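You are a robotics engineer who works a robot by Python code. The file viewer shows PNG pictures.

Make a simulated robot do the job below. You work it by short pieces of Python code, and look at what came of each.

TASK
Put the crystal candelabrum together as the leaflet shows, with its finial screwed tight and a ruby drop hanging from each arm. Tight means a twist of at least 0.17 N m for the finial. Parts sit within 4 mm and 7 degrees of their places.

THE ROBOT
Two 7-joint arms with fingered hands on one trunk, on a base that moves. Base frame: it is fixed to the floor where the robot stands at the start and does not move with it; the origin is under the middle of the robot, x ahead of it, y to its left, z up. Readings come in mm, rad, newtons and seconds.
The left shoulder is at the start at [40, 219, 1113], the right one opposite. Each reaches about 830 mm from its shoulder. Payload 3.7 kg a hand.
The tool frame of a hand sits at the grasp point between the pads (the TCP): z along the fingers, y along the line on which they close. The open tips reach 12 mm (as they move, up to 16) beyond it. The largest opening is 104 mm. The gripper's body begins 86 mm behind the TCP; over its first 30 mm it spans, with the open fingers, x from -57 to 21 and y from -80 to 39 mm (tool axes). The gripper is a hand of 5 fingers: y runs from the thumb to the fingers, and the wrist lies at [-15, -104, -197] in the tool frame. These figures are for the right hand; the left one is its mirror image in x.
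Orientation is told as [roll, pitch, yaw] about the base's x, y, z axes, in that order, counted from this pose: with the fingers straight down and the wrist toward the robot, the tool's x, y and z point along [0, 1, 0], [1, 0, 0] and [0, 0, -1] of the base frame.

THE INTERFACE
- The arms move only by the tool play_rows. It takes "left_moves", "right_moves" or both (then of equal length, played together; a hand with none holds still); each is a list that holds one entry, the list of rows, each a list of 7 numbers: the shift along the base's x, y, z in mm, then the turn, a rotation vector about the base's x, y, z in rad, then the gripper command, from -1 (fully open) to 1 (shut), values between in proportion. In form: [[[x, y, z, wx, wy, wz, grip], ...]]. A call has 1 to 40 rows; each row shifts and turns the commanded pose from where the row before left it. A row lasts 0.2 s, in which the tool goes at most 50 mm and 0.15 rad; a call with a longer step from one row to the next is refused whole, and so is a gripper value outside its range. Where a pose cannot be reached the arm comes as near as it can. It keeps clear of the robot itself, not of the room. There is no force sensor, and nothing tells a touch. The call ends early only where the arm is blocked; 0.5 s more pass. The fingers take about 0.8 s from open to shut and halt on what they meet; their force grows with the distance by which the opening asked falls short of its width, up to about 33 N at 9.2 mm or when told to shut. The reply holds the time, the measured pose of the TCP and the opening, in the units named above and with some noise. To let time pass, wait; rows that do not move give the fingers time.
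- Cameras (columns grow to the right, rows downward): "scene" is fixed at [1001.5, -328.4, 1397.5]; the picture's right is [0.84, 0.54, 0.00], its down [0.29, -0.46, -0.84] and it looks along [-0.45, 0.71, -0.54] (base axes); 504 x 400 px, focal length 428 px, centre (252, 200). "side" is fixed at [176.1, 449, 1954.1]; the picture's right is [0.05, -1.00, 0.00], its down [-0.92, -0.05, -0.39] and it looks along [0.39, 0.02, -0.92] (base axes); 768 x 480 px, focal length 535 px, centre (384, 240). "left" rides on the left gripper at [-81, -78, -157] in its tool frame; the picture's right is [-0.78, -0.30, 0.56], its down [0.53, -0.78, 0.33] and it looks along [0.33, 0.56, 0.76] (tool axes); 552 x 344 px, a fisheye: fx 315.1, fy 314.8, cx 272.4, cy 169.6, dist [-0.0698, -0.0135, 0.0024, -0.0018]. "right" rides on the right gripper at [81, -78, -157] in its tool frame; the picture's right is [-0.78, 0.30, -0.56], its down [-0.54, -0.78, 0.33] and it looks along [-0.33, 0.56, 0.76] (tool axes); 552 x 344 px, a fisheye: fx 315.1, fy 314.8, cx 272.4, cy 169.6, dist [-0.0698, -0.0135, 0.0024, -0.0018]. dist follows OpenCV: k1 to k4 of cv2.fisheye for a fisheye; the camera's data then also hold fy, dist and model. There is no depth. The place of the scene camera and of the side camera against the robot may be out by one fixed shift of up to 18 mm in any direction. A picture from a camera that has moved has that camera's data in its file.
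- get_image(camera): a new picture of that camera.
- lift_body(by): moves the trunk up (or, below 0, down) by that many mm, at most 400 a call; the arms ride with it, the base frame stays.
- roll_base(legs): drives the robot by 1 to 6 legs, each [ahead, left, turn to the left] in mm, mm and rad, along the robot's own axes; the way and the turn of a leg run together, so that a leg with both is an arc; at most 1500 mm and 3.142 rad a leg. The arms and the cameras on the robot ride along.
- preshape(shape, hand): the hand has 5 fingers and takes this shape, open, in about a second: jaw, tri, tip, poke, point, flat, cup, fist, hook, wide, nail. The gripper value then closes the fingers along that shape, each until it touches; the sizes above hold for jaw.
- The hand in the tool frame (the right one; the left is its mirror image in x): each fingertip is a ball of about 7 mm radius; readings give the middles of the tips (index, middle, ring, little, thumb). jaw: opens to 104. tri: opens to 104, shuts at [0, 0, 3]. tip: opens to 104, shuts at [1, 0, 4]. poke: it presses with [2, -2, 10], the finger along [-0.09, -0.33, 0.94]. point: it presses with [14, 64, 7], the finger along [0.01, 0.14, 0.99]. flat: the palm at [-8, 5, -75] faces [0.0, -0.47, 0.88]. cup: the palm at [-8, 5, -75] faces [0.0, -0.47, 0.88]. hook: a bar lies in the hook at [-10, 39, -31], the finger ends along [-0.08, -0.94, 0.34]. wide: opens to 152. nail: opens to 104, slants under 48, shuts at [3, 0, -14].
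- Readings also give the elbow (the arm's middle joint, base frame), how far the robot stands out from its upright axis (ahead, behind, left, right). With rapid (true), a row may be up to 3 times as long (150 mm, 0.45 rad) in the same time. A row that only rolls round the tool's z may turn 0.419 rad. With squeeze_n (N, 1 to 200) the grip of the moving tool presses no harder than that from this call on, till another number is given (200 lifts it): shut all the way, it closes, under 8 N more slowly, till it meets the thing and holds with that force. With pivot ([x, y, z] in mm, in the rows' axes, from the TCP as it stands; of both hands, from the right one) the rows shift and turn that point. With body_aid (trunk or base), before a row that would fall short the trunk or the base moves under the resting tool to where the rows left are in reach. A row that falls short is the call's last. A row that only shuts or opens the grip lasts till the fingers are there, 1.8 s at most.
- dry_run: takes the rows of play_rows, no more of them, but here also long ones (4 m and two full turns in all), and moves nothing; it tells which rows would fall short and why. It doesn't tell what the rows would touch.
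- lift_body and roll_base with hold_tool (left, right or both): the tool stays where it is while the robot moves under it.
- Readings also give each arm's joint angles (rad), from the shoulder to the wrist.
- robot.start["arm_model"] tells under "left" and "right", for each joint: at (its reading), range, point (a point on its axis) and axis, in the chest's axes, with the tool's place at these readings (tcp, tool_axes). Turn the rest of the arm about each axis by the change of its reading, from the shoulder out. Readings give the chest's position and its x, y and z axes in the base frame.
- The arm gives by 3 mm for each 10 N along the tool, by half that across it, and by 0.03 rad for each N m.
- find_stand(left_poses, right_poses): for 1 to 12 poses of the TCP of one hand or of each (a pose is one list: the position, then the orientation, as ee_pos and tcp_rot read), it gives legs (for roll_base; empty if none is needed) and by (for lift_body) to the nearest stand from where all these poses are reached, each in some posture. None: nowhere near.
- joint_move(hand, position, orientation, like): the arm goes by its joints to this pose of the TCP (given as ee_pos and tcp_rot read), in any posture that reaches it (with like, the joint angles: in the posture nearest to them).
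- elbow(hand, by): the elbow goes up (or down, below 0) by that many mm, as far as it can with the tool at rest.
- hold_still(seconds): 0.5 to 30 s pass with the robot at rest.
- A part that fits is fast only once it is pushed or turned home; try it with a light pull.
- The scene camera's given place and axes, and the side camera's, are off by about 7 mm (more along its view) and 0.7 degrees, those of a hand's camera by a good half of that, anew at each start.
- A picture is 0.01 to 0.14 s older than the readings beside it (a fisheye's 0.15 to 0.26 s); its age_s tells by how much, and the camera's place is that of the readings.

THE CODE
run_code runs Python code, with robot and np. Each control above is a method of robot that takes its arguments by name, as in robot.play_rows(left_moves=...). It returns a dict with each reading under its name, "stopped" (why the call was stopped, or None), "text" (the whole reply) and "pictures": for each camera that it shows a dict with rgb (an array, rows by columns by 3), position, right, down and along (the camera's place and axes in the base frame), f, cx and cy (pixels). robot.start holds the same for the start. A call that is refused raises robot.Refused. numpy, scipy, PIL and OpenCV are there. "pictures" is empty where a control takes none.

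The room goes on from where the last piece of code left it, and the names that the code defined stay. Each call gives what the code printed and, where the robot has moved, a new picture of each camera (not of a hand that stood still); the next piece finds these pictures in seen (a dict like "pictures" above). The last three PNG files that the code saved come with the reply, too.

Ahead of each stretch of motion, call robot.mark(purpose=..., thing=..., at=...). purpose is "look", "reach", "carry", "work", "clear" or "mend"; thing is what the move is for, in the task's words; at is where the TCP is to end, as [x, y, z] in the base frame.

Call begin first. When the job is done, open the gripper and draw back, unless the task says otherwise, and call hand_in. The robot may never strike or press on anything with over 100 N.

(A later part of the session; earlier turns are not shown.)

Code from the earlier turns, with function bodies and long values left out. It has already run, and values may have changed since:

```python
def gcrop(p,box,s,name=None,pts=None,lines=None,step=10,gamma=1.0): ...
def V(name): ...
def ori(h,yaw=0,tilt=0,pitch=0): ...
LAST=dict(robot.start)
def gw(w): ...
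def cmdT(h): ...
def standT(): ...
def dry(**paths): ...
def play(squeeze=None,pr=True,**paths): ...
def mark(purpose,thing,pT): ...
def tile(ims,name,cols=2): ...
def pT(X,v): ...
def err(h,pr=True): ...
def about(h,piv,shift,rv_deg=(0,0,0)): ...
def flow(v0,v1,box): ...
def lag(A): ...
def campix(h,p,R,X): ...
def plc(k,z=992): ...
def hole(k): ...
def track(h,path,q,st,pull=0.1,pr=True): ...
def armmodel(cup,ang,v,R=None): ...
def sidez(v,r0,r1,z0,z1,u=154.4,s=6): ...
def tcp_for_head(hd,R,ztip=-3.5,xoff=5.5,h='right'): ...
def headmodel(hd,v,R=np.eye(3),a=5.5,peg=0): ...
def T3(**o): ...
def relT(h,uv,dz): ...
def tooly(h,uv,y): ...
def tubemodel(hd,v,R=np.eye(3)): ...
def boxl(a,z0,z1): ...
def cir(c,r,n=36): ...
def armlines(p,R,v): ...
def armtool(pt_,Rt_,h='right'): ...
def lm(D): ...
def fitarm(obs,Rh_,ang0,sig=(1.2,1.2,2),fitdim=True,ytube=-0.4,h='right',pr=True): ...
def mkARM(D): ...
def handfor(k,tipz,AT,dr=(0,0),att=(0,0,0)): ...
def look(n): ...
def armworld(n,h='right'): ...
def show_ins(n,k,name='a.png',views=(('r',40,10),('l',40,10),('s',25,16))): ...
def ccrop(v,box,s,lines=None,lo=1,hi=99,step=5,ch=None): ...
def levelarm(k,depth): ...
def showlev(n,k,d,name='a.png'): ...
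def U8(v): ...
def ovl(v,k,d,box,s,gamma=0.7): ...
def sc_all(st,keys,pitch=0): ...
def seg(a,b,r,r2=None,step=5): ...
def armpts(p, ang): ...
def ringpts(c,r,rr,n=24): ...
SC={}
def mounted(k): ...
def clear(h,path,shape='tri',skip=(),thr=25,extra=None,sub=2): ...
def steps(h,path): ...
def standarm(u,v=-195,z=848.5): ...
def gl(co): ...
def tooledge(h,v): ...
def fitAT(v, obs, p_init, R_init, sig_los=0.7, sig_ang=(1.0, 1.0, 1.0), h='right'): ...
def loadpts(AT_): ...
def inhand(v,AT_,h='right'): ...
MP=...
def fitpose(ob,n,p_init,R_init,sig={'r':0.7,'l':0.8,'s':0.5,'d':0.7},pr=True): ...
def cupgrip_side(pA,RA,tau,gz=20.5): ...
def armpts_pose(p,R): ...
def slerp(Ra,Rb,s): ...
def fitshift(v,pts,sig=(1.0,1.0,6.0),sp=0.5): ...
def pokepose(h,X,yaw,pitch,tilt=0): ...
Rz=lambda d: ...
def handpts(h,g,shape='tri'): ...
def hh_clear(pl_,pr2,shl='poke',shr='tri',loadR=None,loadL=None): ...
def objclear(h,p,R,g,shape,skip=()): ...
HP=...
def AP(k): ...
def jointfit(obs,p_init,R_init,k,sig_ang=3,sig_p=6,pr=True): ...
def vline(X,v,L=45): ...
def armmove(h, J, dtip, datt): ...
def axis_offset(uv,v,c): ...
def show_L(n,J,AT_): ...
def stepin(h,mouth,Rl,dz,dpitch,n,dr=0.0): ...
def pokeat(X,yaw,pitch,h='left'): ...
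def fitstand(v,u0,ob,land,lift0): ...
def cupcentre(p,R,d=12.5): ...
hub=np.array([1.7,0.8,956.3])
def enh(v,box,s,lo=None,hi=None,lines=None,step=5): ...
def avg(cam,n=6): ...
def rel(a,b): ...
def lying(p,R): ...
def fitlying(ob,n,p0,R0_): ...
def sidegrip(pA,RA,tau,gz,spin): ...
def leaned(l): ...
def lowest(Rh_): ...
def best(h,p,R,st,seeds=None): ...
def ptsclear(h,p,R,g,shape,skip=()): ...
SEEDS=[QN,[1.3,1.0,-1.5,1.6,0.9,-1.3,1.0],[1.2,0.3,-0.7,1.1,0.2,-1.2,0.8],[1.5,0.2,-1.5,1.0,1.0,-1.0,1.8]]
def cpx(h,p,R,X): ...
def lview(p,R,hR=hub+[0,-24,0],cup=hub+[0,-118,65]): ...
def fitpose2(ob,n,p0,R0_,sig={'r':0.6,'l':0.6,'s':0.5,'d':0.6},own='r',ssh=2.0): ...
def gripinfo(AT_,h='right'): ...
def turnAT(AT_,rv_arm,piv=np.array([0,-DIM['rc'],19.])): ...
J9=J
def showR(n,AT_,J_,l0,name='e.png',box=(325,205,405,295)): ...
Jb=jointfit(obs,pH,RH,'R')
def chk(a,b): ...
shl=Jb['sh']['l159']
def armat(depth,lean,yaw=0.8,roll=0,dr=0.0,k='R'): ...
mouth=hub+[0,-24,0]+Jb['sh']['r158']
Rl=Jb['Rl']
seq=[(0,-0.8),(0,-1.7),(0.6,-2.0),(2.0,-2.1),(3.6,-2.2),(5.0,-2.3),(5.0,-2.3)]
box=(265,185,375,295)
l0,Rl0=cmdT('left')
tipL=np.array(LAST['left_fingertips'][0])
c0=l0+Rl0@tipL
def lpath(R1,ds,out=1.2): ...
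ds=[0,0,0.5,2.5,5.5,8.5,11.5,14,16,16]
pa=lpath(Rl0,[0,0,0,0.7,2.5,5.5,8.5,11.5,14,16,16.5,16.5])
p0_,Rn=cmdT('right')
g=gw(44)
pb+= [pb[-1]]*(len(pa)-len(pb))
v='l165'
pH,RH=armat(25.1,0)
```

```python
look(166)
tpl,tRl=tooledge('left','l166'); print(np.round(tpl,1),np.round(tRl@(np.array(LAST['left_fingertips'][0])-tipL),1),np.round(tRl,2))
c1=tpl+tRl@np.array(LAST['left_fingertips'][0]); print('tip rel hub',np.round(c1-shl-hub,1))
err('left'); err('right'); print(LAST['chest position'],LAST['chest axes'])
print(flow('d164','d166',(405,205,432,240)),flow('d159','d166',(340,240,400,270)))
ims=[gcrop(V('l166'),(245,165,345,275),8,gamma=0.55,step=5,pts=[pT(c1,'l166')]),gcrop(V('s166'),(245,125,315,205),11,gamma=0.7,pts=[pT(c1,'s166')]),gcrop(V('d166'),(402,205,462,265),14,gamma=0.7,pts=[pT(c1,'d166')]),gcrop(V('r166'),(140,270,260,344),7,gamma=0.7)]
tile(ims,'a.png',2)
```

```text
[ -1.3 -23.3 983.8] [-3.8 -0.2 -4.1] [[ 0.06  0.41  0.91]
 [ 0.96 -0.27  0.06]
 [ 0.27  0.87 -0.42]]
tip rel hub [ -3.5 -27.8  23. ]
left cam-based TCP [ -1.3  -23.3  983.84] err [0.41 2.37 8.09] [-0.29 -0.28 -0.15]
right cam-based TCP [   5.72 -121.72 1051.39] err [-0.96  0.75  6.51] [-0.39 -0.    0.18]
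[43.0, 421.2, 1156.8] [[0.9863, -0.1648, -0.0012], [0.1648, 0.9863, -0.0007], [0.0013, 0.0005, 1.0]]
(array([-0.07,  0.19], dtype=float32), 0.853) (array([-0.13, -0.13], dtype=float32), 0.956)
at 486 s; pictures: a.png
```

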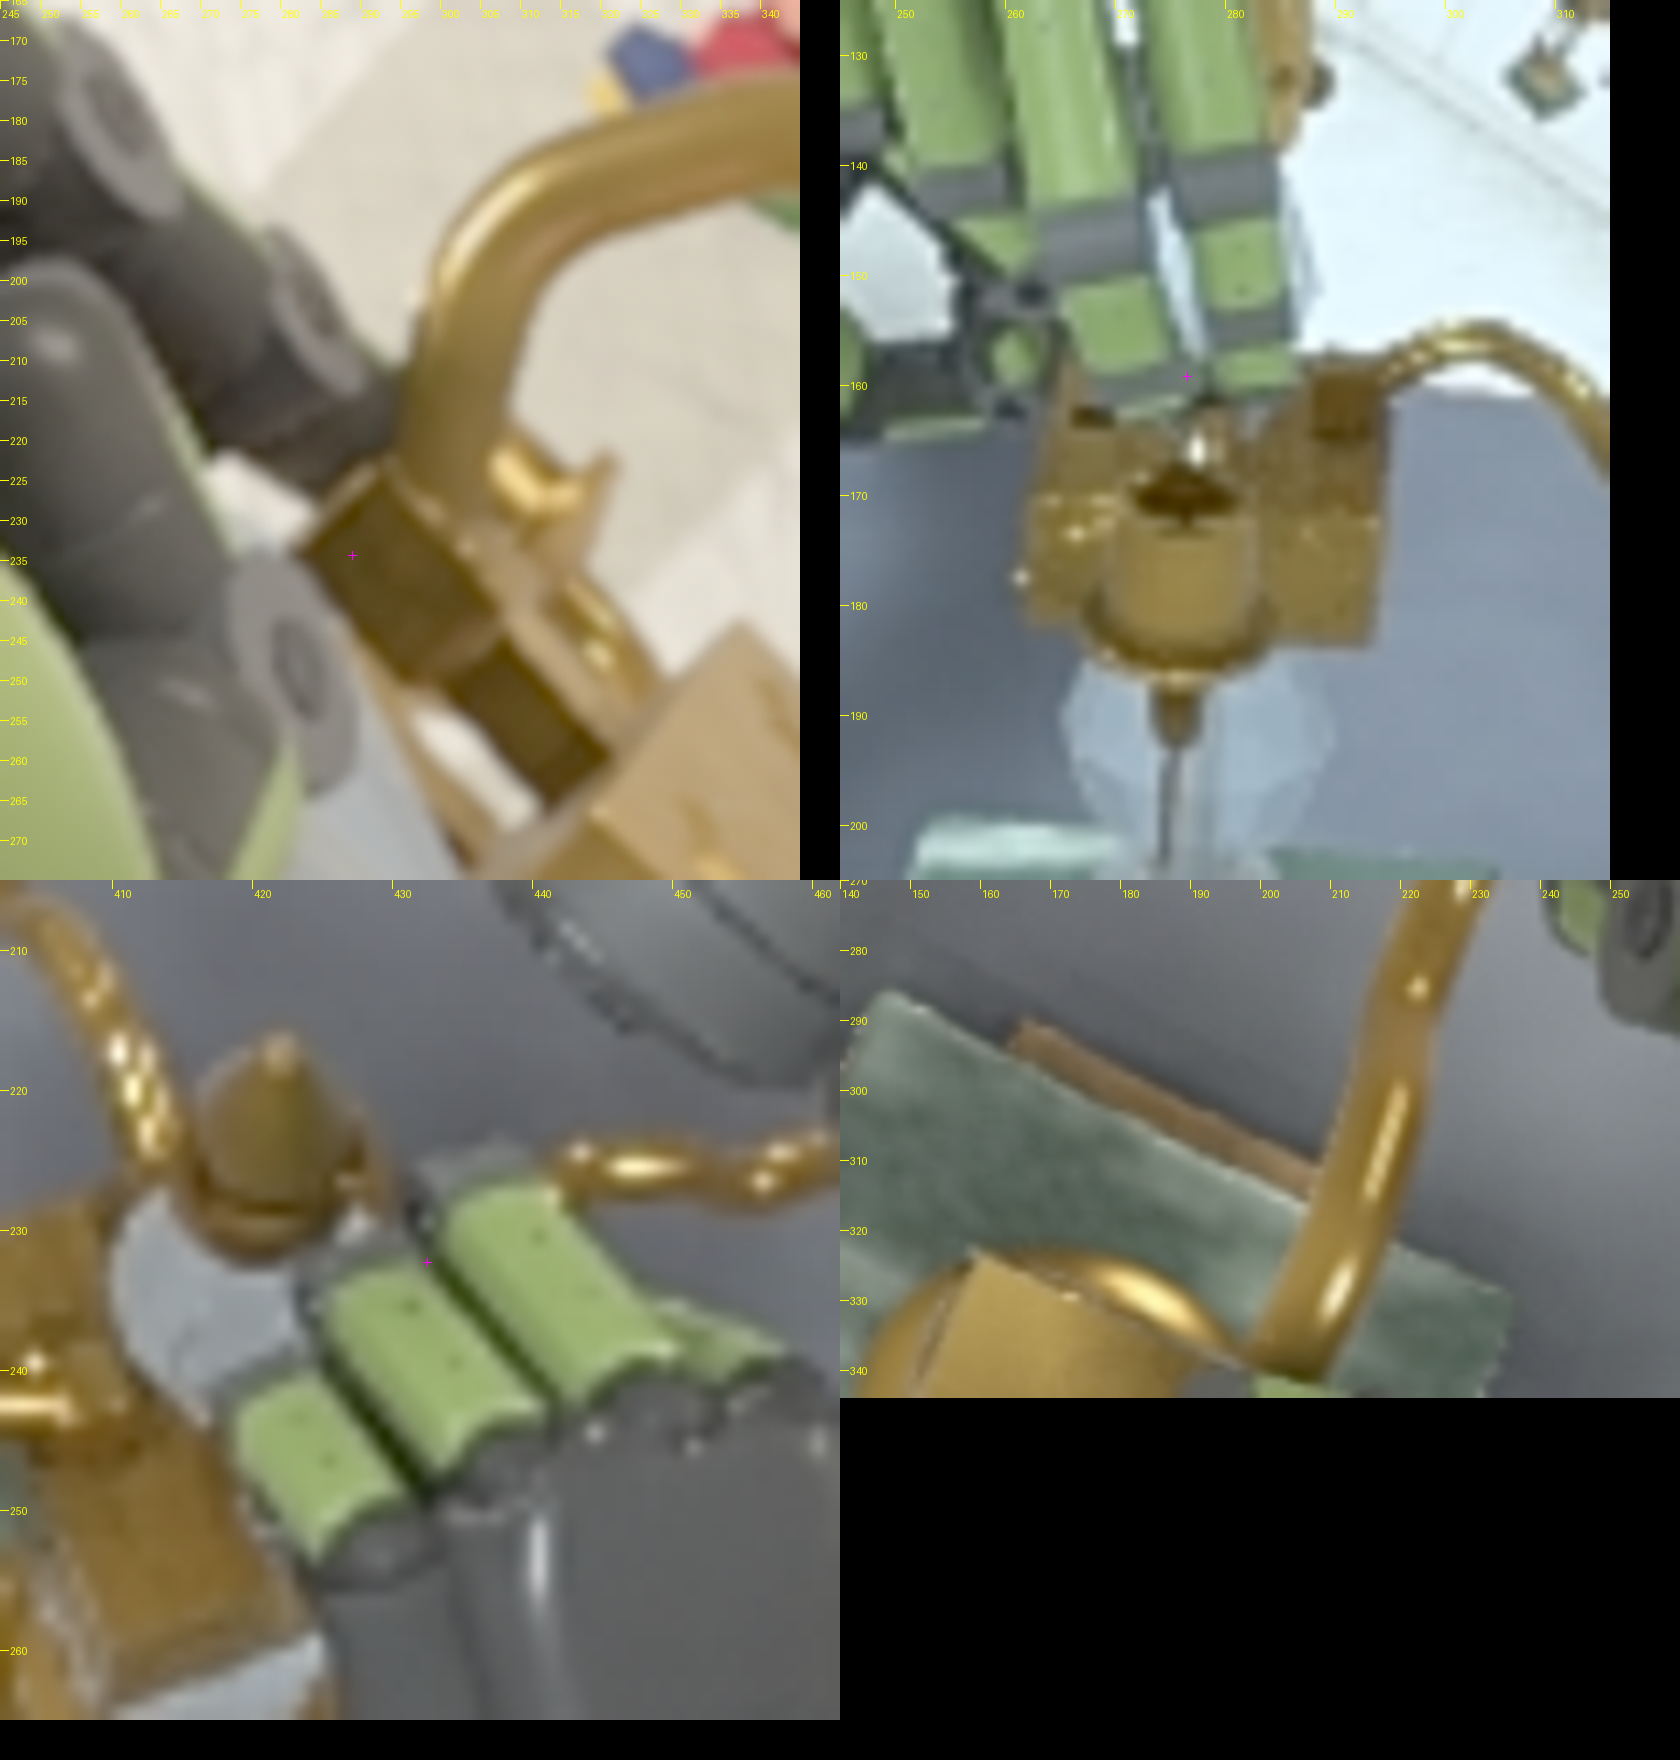

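```python
for d,l in ((25.1,0),(18,1.5),(11.5,2.5)):
    pH,RH=armat(d,l); print(d,l,{k:np.round(pT(pH+RH@MP[k]+J9['sh']['s157'],'s166'),1) for k in ('cup','fl','ht')},np.round(pT(pH+RH@MP['cup'],'d166'),1))
print(fitshift('l166',[(hub+[33.3,-33.3,0],(337.7,242.5)),(hub+[-33.3,-33.3,0],(319,266.7))],sig=(2,2,5)))
print(fitshift('l164',[(hub+[33.3,-33.3,0],(340.7,249.7)),(hub+[-33.3,-33.3,0],(326.5,277.5))],sig=(2,2,5)))
print(fitshift('r166',[(hub+[33.3,-33.3,0],(159.8,323.8))],sig=(2,2,0.1)))
for a,b in (('164','166'),):
    print('scene flow of left camera housing',flow('s'+a,'s'+b,(168,165,190,185)),'wrist',flow('s'+a,'s'+b,(162,125,195,160)),'chest',flow('s'+a,'s'+b,(60,60,120,105)),'leg',flow('s'+a,'s'+b,(60,115,120,165)))
print(np.round(np.array(pT([-180,-100,970],'s166'))-pT([-180,-100,980],'s166'),2))
tile([gcrop(V(v),(140,90,260,200),7,gamma=0.7) for v in ('s164','s166')],'b.png',2)
```

```text
25.1 0 {'cup': array([275.6, 170.4]), 'fl': array([275.1, 182.4]), 'ht': array([273.2, 204.8])} [474.8 210.2]
18 1.5 {'cup': array([275.6, 168.6]), 'fl': array([275.1, 180.5]), 'ht': array([273.3, 203. ])} [475.8 209. ]
11.5 2.5 {'cup': array([275.7, 166.6]), 'fl': array([275.2, 178.4]), 'ht': array([273.3, 201.1])} [476.7 207.7]
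(array([ 2.41, -0.95, -3.37]), array([-0.9, -2.7,  0.5,  2. ,  1.2, -0.5, -0.7]))
(array([ 2.53,  1.01, -0.77]), array([ 1.7, -1.8, -1.2,  1.3,  1.3,  0.5, -0.2]))
(array([ 0.42, -0.59, -0.  ]), array([ 0. ,  0.1,  0.2, -0.3, -0. ]))
scene flow of left camera housing (array([0.45, 4.26], dtype=float32), 0.559) wrist (array([-1.39, -1.26], dtype=float32), 0.132) chest (array([ 5.66, 29.66], dtype=float32), 0.629) leg (array([ 0.06, -0.16], dtype=float32), 0.974)
[0.38 4.39]
at 486 s; pictures: b.png
```

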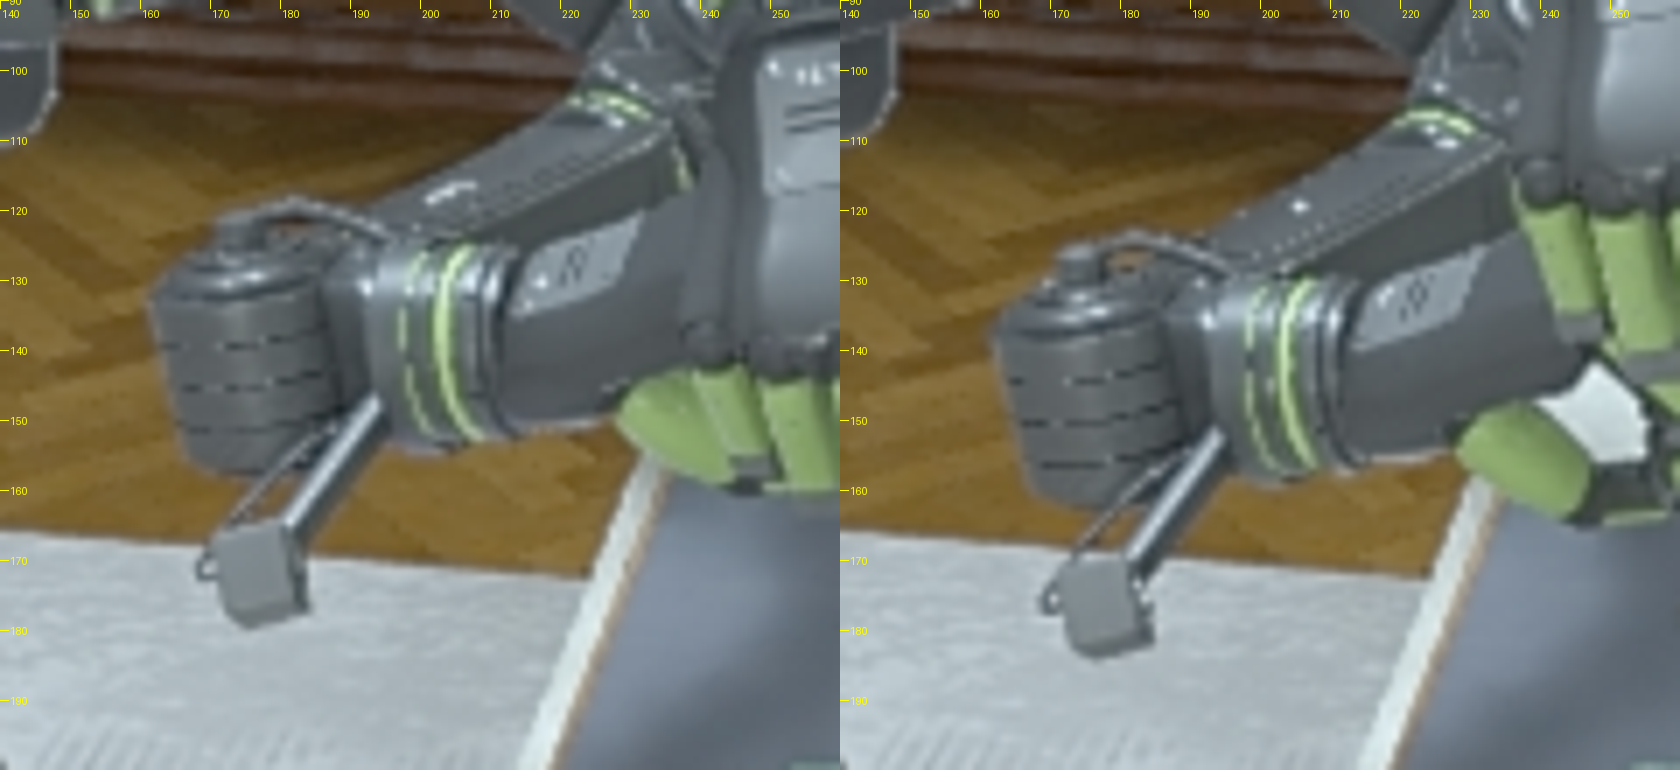

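```python
import linecache
look(167)
for c in 'rlsd':
    gcrop(V(c+'167'),(0,0,V(c+'167')['rgb'].shape[1],V(c+'167')['rgb'].shape[0]),2 if c!='d' else 1.5,name=c+'167.png',step=50)
print(tipL, MP, HP)
tile([gcrop(V('r167'),(0,0,552,344),1.6,step=50),gcrop(V('l167'),(0,0,552,344),1.6,step=50),gcrop(V('s167'),(150,80,400,280),3,step=50),gcrop(V('d167'),(300,80,580,300),2.6,step=50)],'all.png')
```

```text
[-2.   0.9  3.2] {'cup': array([  0.  , -93.54,  31.51]), 'fl': array([  0.  , -93.54,   5.4 ]), 'ht': array([   0.  , -120.92,  -28.16]), 'hb': array([   0., -105.,  -38.]), 'tip': array([  0.  ,   0.  , -40.37]), 'head': array([0., 0., 0.]), 'h0': array([ 0. ,  0. , -1.2]), 'h1': array([  0. ,   0. , -15.3]), 'te': array([  0. ,   0. , -42.9]), 'nb': array([ -5.25,   0.  , -15.3 ]), 'nt': array([-5.25,  0.  , -1.2 ]), 'pe--': array([ -3.6,  -3.6, -39.5]), 'pm--': array([ -3.6,  -3.6, -18. ])} {'hL': (0, 24, 0), 'hN': (-24, 0, 0), 'hR': (0, -24, 0), 'hF': (24, 0, 0), 'cNL': (-34, 34, 0), 'cFL': (34, 34, 0), 'cNR': (-34, -34, 0), 'cFR': (34, -34, 0), 'bNL': (-34, 34, -30), 'bNR': (-34, -34, -30), 'bFR': (34, -34, -30), 'bFL': (34, 34, -30)}
at 486 s; pictures: s167.png, d167.png, all.png
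```

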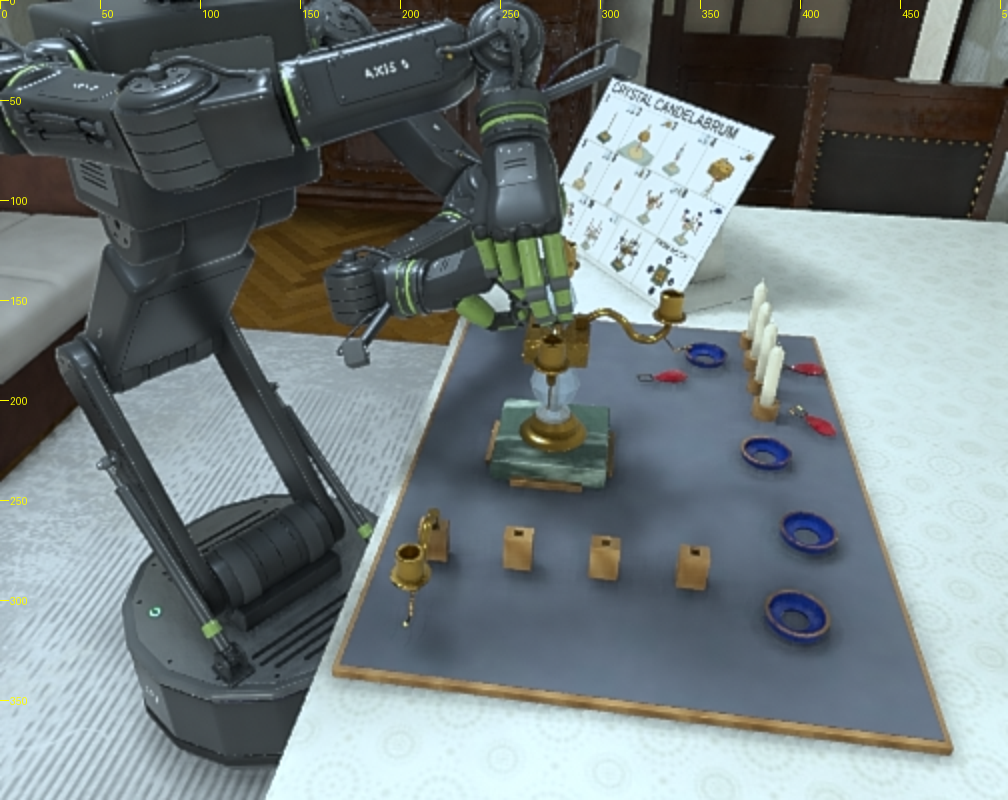

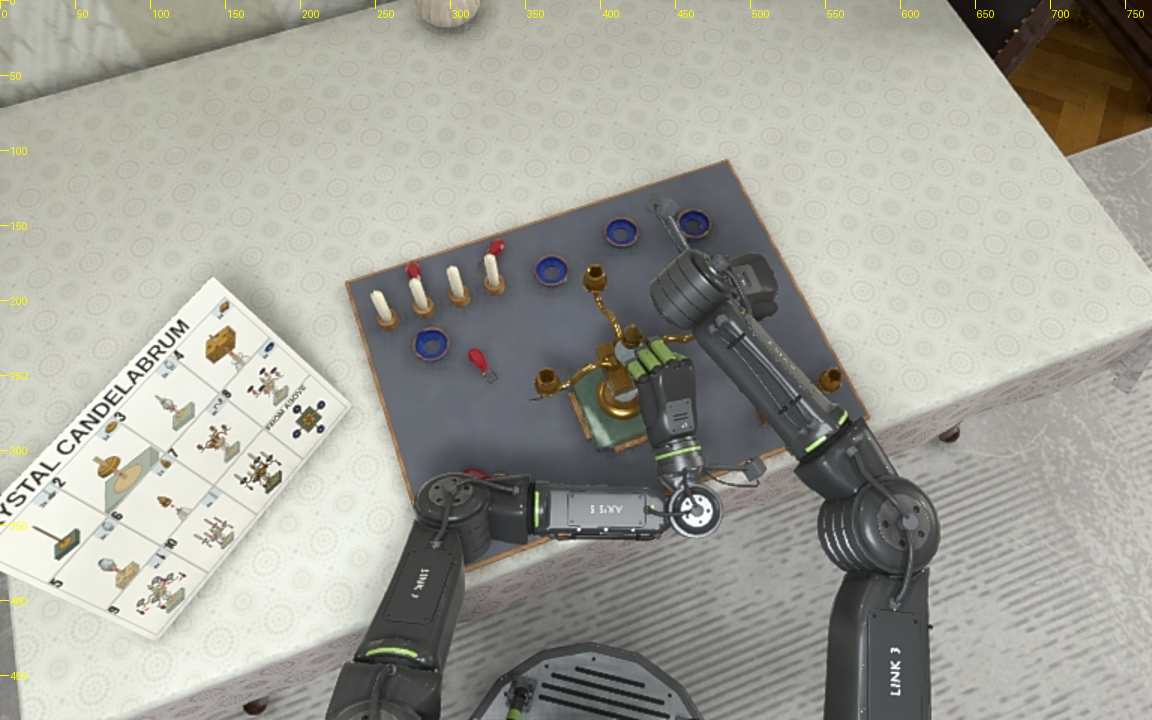

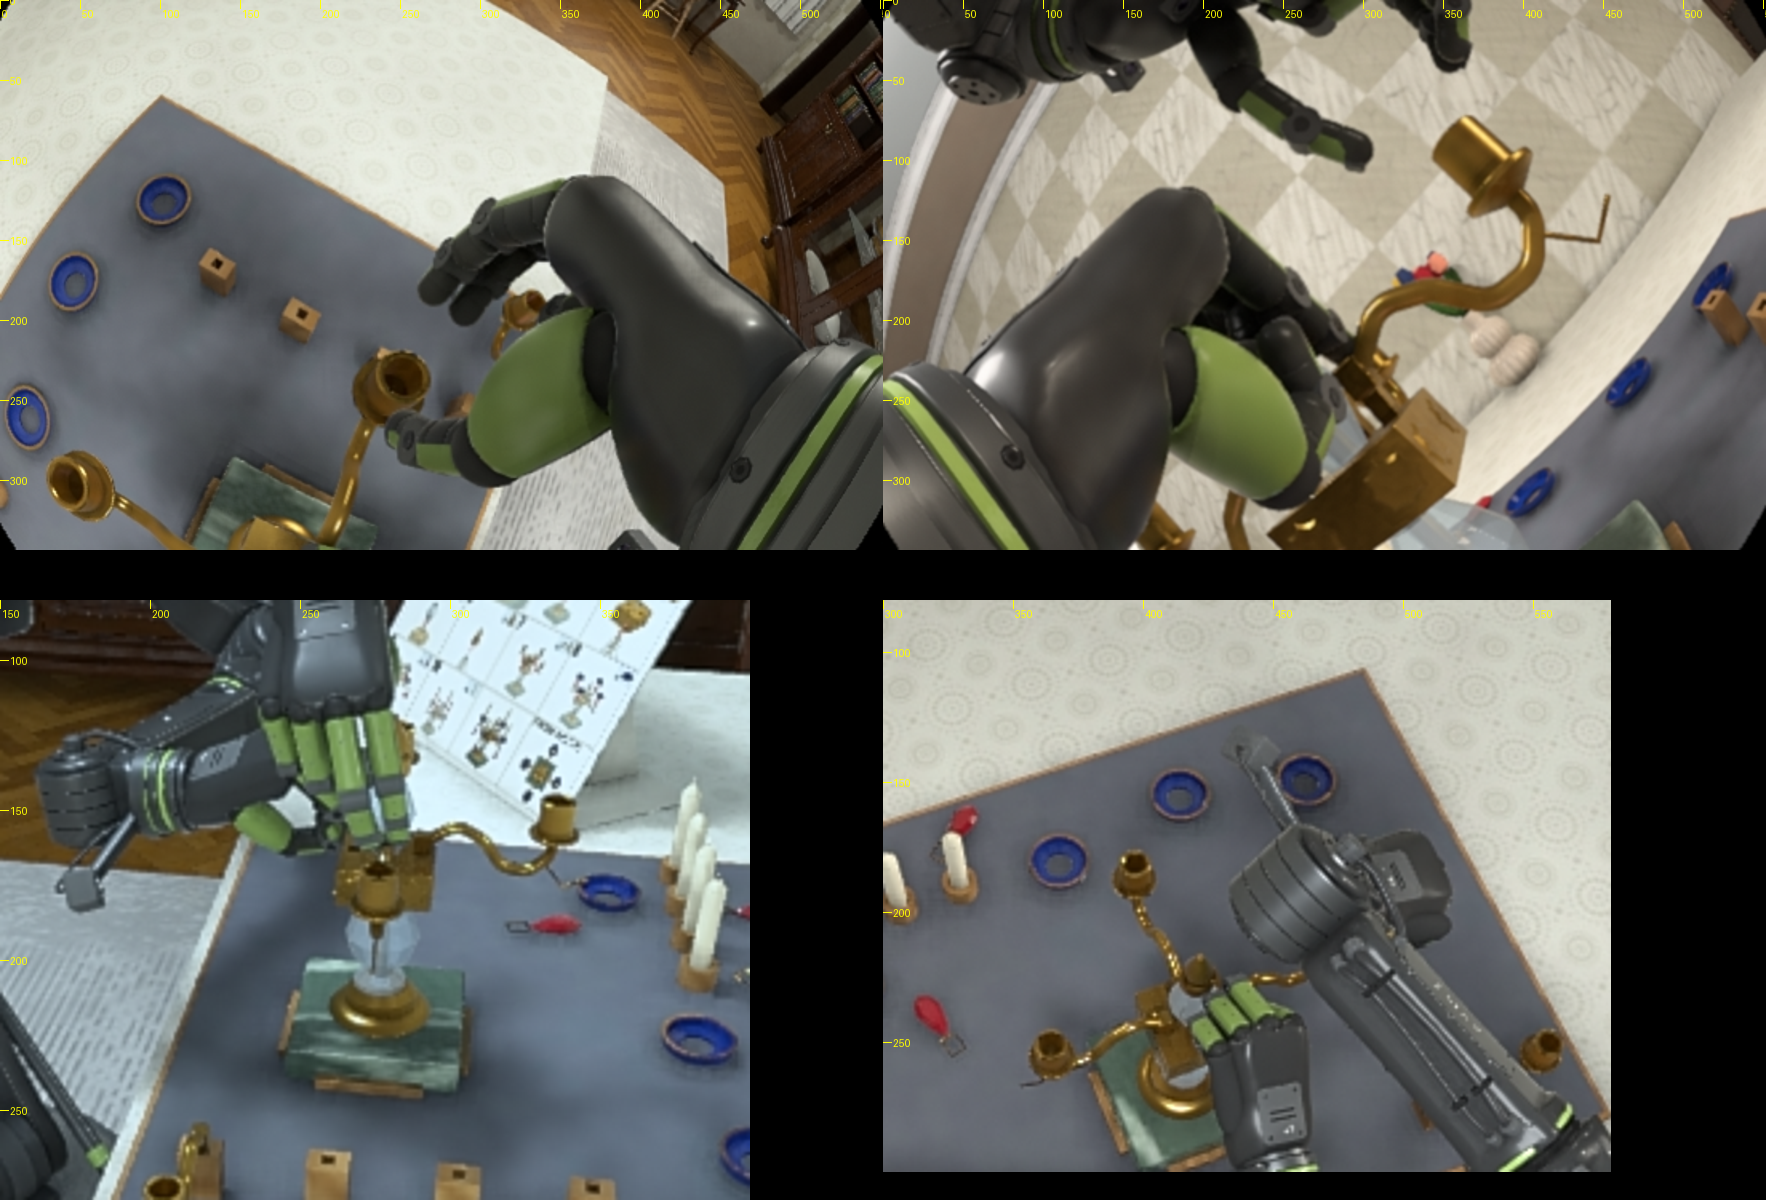

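```python
tile([gcrop(V('l167'),(250,170,380,310),7,gamma=0.7),enh('l167',(270,200,350,280),12)],'a.png')
ks=[k for k in linecache.cache if k.startswith('code')]
print(len(ks),ks[-5:])
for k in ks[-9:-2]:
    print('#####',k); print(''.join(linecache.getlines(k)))
print(LAST['left_joint_angles'] if 'left_joint_angles' in LAST else [k for k in LAST])
```

```text
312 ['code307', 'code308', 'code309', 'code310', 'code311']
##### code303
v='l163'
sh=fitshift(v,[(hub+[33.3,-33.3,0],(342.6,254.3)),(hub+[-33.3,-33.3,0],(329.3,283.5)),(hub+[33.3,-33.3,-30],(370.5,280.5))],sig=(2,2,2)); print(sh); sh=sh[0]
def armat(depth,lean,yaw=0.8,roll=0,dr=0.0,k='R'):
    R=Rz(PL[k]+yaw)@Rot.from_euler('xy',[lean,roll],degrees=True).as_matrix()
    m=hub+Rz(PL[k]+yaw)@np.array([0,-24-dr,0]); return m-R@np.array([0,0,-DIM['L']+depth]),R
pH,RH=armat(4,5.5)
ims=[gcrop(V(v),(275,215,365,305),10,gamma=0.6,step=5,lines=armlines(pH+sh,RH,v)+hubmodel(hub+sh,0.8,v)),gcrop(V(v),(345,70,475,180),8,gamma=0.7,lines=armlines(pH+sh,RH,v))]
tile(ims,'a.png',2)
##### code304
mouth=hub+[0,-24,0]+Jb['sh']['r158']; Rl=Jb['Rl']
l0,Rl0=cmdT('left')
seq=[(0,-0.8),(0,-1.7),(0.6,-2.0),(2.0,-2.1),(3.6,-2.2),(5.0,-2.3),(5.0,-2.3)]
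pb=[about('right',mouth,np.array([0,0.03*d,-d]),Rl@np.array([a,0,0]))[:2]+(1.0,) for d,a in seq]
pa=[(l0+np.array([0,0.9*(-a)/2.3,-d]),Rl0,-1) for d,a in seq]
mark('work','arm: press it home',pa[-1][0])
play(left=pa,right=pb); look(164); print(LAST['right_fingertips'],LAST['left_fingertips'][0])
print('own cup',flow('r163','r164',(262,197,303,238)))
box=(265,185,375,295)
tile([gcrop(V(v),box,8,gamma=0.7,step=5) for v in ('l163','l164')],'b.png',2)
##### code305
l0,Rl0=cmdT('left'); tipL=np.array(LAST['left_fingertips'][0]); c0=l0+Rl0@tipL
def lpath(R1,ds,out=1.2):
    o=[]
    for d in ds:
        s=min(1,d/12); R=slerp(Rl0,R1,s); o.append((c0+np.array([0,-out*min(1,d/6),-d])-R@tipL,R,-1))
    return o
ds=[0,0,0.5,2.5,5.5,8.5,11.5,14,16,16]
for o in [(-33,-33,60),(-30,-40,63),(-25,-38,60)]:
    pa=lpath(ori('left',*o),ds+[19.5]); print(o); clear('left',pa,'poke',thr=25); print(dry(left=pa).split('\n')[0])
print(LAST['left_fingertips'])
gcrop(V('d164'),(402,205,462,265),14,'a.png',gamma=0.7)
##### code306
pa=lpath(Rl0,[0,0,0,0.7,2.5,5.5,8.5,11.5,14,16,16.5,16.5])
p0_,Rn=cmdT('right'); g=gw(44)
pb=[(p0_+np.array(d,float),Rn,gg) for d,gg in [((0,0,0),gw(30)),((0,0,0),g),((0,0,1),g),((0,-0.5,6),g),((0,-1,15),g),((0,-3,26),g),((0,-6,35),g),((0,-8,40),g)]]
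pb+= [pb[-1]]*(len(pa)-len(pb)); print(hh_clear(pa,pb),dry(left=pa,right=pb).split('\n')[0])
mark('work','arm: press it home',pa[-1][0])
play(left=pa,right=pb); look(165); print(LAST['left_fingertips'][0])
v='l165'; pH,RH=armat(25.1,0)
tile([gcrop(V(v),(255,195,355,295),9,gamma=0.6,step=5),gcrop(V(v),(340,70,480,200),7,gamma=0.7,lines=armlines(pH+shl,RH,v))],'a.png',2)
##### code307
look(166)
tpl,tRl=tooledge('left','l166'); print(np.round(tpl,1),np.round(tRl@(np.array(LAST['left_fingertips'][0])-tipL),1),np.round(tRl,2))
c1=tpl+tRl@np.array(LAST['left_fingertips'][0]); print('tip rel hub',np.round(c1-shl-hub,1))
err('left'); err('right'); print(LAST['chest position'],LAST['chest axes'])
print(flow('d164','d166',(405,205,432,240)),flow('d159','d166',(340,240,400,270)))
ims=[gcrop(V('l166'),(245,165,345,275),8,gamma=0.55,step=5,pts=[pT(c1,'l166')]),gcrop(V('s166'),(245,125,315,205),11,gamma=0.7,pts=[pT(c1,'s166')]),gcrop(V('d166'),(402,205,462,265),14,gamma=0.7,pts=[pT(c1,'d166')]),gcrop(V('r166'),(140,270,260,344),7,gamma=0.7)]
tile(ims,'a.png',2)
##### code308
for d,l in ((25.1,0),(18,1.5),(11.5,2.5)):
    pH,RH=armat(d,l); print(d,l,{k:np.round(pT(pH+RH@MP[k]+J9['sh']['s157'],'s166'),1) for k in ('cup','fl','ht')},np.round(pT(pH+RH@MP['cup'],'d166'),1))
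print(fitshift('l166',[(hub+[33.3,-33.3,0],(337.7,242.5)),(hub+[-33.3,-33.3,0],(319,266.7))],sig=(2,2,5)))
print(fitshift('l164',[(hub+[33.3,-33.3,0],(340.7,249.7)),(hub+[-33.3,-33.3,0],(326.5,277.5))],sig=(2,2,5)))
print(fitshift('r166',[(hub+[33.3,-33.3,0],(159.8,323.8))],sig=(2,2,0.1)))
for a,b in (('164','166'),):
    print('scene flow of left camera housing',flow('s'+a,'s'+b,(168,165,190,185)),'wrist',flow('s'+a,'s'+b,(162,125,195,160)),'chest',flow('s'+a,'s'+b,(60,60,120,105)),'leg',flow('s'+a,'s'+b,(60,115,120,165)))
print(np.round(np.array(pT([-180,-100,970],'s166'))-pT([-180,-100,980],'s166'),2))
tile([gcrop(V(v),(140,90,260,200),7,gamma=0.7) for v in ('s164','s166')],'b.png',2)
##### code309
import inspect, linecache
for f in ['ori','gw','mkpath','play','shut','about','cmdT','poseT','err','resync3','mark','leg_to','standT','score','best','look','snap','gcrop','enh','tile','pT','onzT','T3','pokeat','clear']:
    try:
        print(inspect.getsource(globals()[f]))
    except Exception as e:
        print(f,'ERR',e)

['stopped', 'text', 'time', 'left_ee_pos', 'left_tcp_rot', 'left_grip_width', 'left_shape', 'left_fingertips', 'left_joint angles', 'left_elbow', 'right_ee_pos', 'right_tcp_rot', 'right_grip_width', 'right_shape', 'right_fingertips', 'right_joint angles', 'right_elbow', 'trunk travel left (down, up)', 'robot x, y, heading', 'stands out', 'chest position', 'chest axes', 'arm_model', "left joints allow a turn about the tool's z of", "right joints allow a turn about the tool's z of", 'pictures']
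at 486 s; pictures: a.png
```

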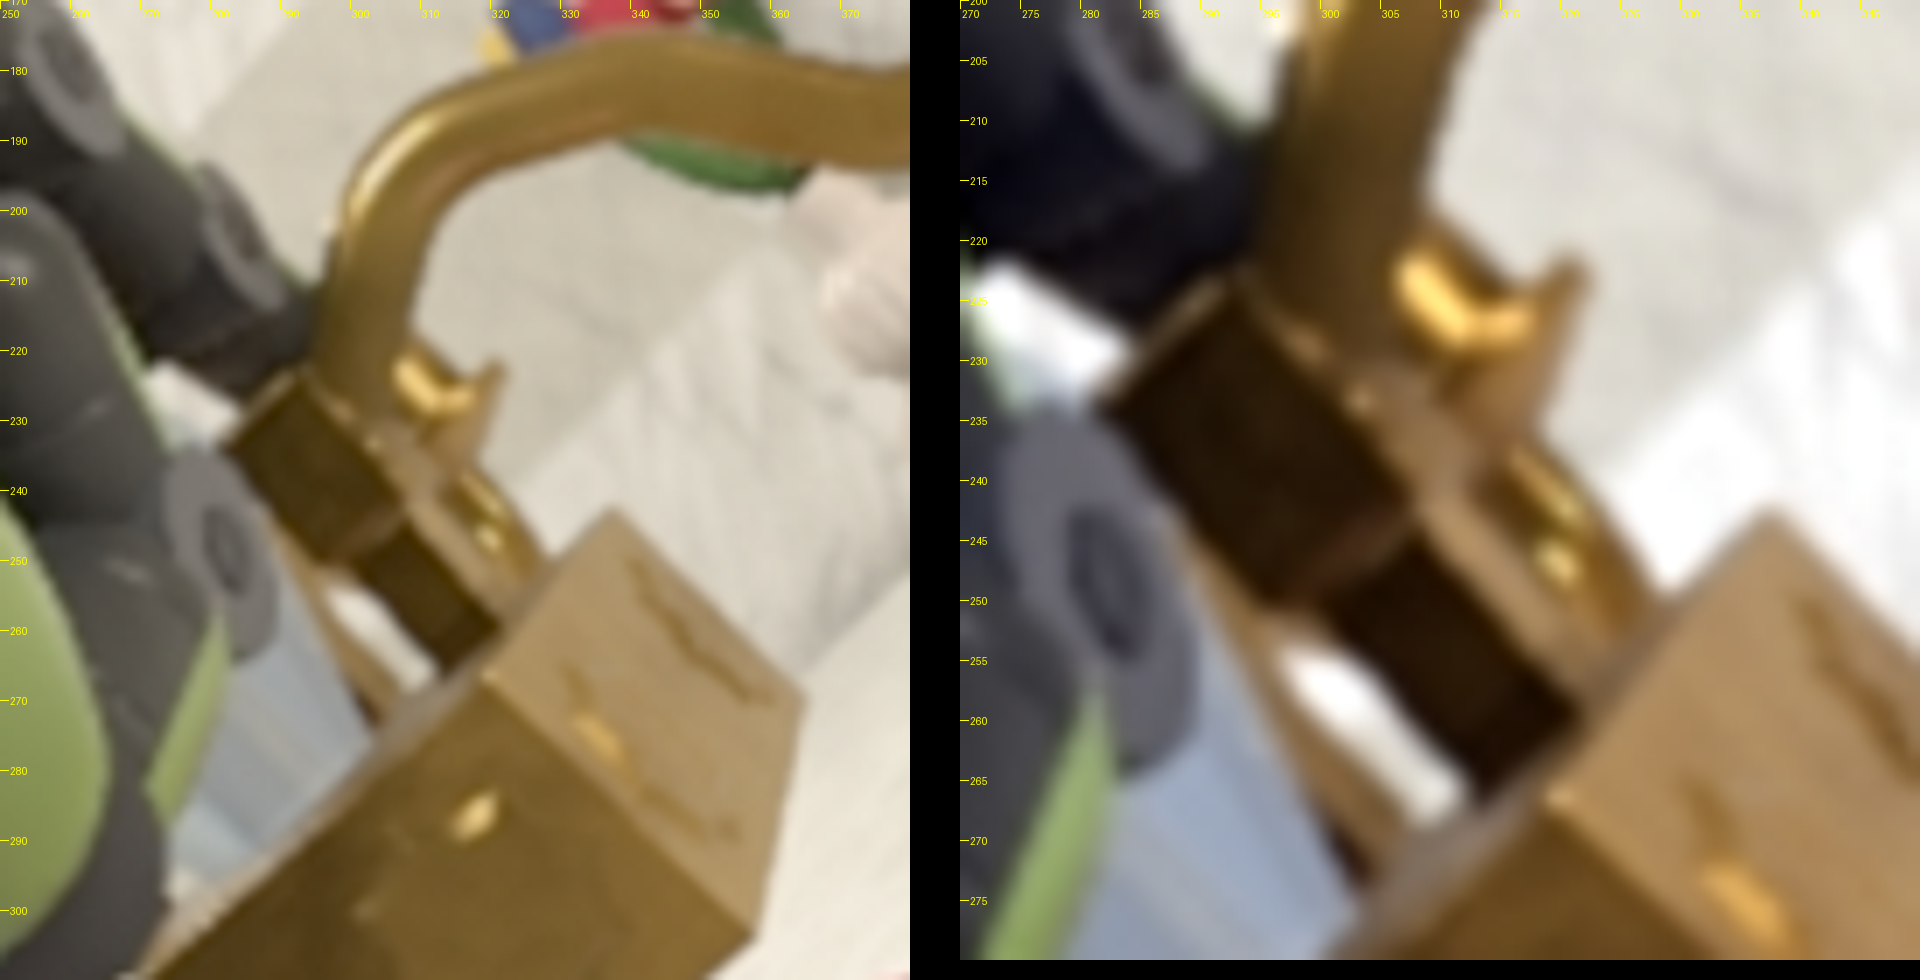

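```python
l0,Rl0=cmdT('left'); fd=Rl0@np.array([0.09,-0.33,0.94]); print('finger dir',np.round(fd,2), 'defl',np.round(Rl0@(np.array(LAST['left_fingertips'][0])-tipL),1),LAST['left_fingertips'][0])
print(LAST['left_joint angles'],standT())
print({k:(np.round(v[:,:3].mean(0)),v[:,3].max()) for k,v in SC.items()})
print(SC['column'] if 'column' in SC else '')
SC['armR']=mounted('R')
st=standT()
for o in [(-33,-33,60),(-33,-20,45),(-33,0,20),(0,0,20),(-60,0,20),(-90,0,20),(30,0,20),(60,0,20),(-33,-15,35),(0,-15,35),(0,-20,25)]:
    R=ori('left',*o); p=hub+[0,-26,14+14+7]-R@tipL
    print(o,np.round(R@np.array([0.09,-0.33,0.94]),2),best('left',p,R,st,seeds=SEEDS)[0])
```

```text
finger dir [ 0.72  0.23 -0.66] defl [-3.9 -0.2 -4.1] [-3.5, -4.2, 1.4]
[0.979, 0.148, -1.429, 1.56, -0.792, -1.827, 1.213] (np.float64(-518.6041217017984), np.float64(252.39311590038744), np.float64(1156.8), np.float64(-34.168395178684754))
{'finial': (array([   2.,    2., 1039.]), np.float64(12.5)), 'crystal': (array([  2.,   2., 987.]), np.float64(19.0)), 'hub': (array([  2.,   2., 937.]), np.float64(4.0)), 'column': (array([  2.,   1., 842.]), np.float64(27.0)), 'marble': (array([  0.,  -0., 811.]), np.float64(6.0)), 'armF': (array([111.,   2., 975.]), np.float64(6.5)), 'arm1': (array([ -98., -279.,  852.]), np.float64(6.5)), 'candle0': (array([261., 300., 842.]), np.float64(17.0)), 'candle1': (array([261., 240., 842.]), np.float64(17.0)), 'candle2': (array([261., 181., 842.]), np.float64(17.0)), 'candle3': (array([261., 121., 842.]), np.float64(17.0)), 'leaflet': (array([ 86., 606., 912.]), np.float64(6.0)), 'stand1': (array([ -98., -195.,  811.]), np.float64(4.0)), 'stand2': (array([ -13., -195.,  811.]), np.float64(4.0)), 'stand3': (array([  70., -195.,  811.]), np.int64(4)), 'stand4': (array([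 153., -195.,  811.]), np.int64(4)), 'stops': (array([  0.,   0., 795.]), np.float64(5.0)), 'armL': (array([  3., 110., 975.]), np.float64(6.5))}
[[  2.5    1.5  835.    27.  ]
 [  2.5    1.5  840.    27.  ]
 [  2.5    1.5  845.    27.  ]
 [  2.5    1.5  850.    27.  ]
 [  2.5    1.5  855.    27.  ]
 [  2.5    1.5  860.    27.  ]
 [  2.5    1.5  865.    27.  ]
 [  2.5    1.5  870.    27.  ]
 [  2.5    1.5  875.    27.  ]
 [  2.5    1.5  880.    27.  ]
 [  2.5    1.5  885.    27.  ]
 [  2.5    1.5  890.    27.  ]
 [  2.5    1.5  895.    27.  ]
 [  2.5    1.5  900.    27.  ]
 [  2.5    1.5  905.    27.  ]
 [  2.5    1.5  910.    27.  ]
 [ 30.5    1.5  822.     6.  ]
 [ 29.55   8.75 822.     6.  ]
 [ 26.75  15.5  822.     6.  ]
 [ 22.3   21.3  822.     6.  ]
 [ 16.5   25.75 822.     6.  ]
 [  9.75  28.55 822.     6.  ]
 [  2.5   29.5  822.     6.  ]
 [ -4.75  28.55 822.     6.  ]
 [-11.5   25.75 822.     6.  ]
 [-17.3   21.3  822.     6.  ]
 [-21.75  15.5  822.     6.  ]
 [-24.55   8.75 822.     6.  ]
 [-25.5    1.5  822.     6.  ]
 [-24.55  -5.75 822.     6.  ]
 [-21.75 -12.5  822.     6.  ]
 [-17.3  -18.3  822.     6.  ]
 [-11.5  -22.75 822.     6.  ]
 [ -4.75 -25.55 822.     6.  ]
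 [  2.5  -26.5  822.     6.  ]
 [  9.75 -25.55 822.     6.  ]
 [ 16.5  -22.75 822.     6.  ]
 [ 22.3  -18.3  822.     6.  ]
 [ 26.75 -12.5  822.     6.  ]
 [ 29.55  -5.75 822.     6.  ]]
(-33, -33, 60) [ 0.72  0.23 -0.66] (0.43, array([ 0.66,  0.03, -1.  ,  1.6 , -1.15, -1.52,  0.95]))
(-33, -20, 45) [ 0.53  0.14 -0.84] (0.46, array([ 0.75,  0.14, -0.94,  1.81, -0.67, -1.55,  0.82]))
(-33, 0, 20) [ 0.06  0.07 -1.  ] (0.6, array([ 1.49,  0.51, -1.49,  1.83,  0.54, -1.41,  1.39]))
(0, 0, 20) [ 0.01  0.09 -1.  ] (0.17, array([ 1.63,  0.21, -1.66,  1.56,  0.68, -1.84,  1.85]))
(-60, 0, 20) [ 0.08  0.04 -1.  ] (0.7, array([ 0.98,  0.5 , -0.79,  1.81,  0.65, -1.21,  0.49]))
(-90, 0, 20) [ 0.09 -0.01 -1.  ] (0.97, array([ 1.27,  0.67, -1.13,  1.54,  1.54, -0.83, -0.25]))
(30, 0, 20) [-0.04  0.08 -1.  ] (0.02, array([ 1.72, -0.09, -1.85,  1.06,  1.04, -1.99,  2.12]))
(60, 0, 20) [-0.07  0.05 -1.  ] (-0.19, array([ 1.75, -0.38, -2.34,  0.46,  1.65, -1.99,  2.21]))
(-33, -15, 35) [ 0.38  0.15 -0.91] (0.43, array([ 0.76,  0.1 , -0.8 ,  1.84, -0.46, -1.58,  0.67]))
(0, -15, 35) [ 0.24  0.33 -0.91] (0.13, array([ 0.86, -0.24, -0.75,  1.35, -0.92, -1.88,  0.88]))
(0, -20, 25) [ 0.06  0.41 -0.91] (0.07, array([ 0.94, -0.31, -0.64,  1.22, -0.85, -1.94,  0.77]))
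at 486 s; pictures: none, as the robot has not moved
```

```python
l0,Rl0=cmdT('left')
pa=[(l0+np.array(d,float),Rl0,-1) for d in [(-1,0.5,0),(-2.2,1.2,-0.5),(-3.3,1.8,-1.2),(-3.8,2.0,-2),(-3.8,2.0,-2)]]
mark('work','arm: press it home',pa[-1][0])
play(left=pa); look(168); print(LAST['left_fingertips'][0])
tile([gcrop(V(v),(250,170,380,310),7,gamma=0.7) for v in ('l167','l168')],'a.png')
```

```text
t=487.1 left T [ -5.56 -24.4  978.2 ] d [-0.05 -0.74  4.45] drot [-0.4  -0.2  -0.48] w 0.0 q [ 0.96  0.15 -1.44  1.56 -0.81 -1.83  1.22] elb [-133.  285.  972.] chest 1156.8
[-2.5, 1.9, 4.8]
at 487 s; pictures: scene, right, left, side, a.png
```

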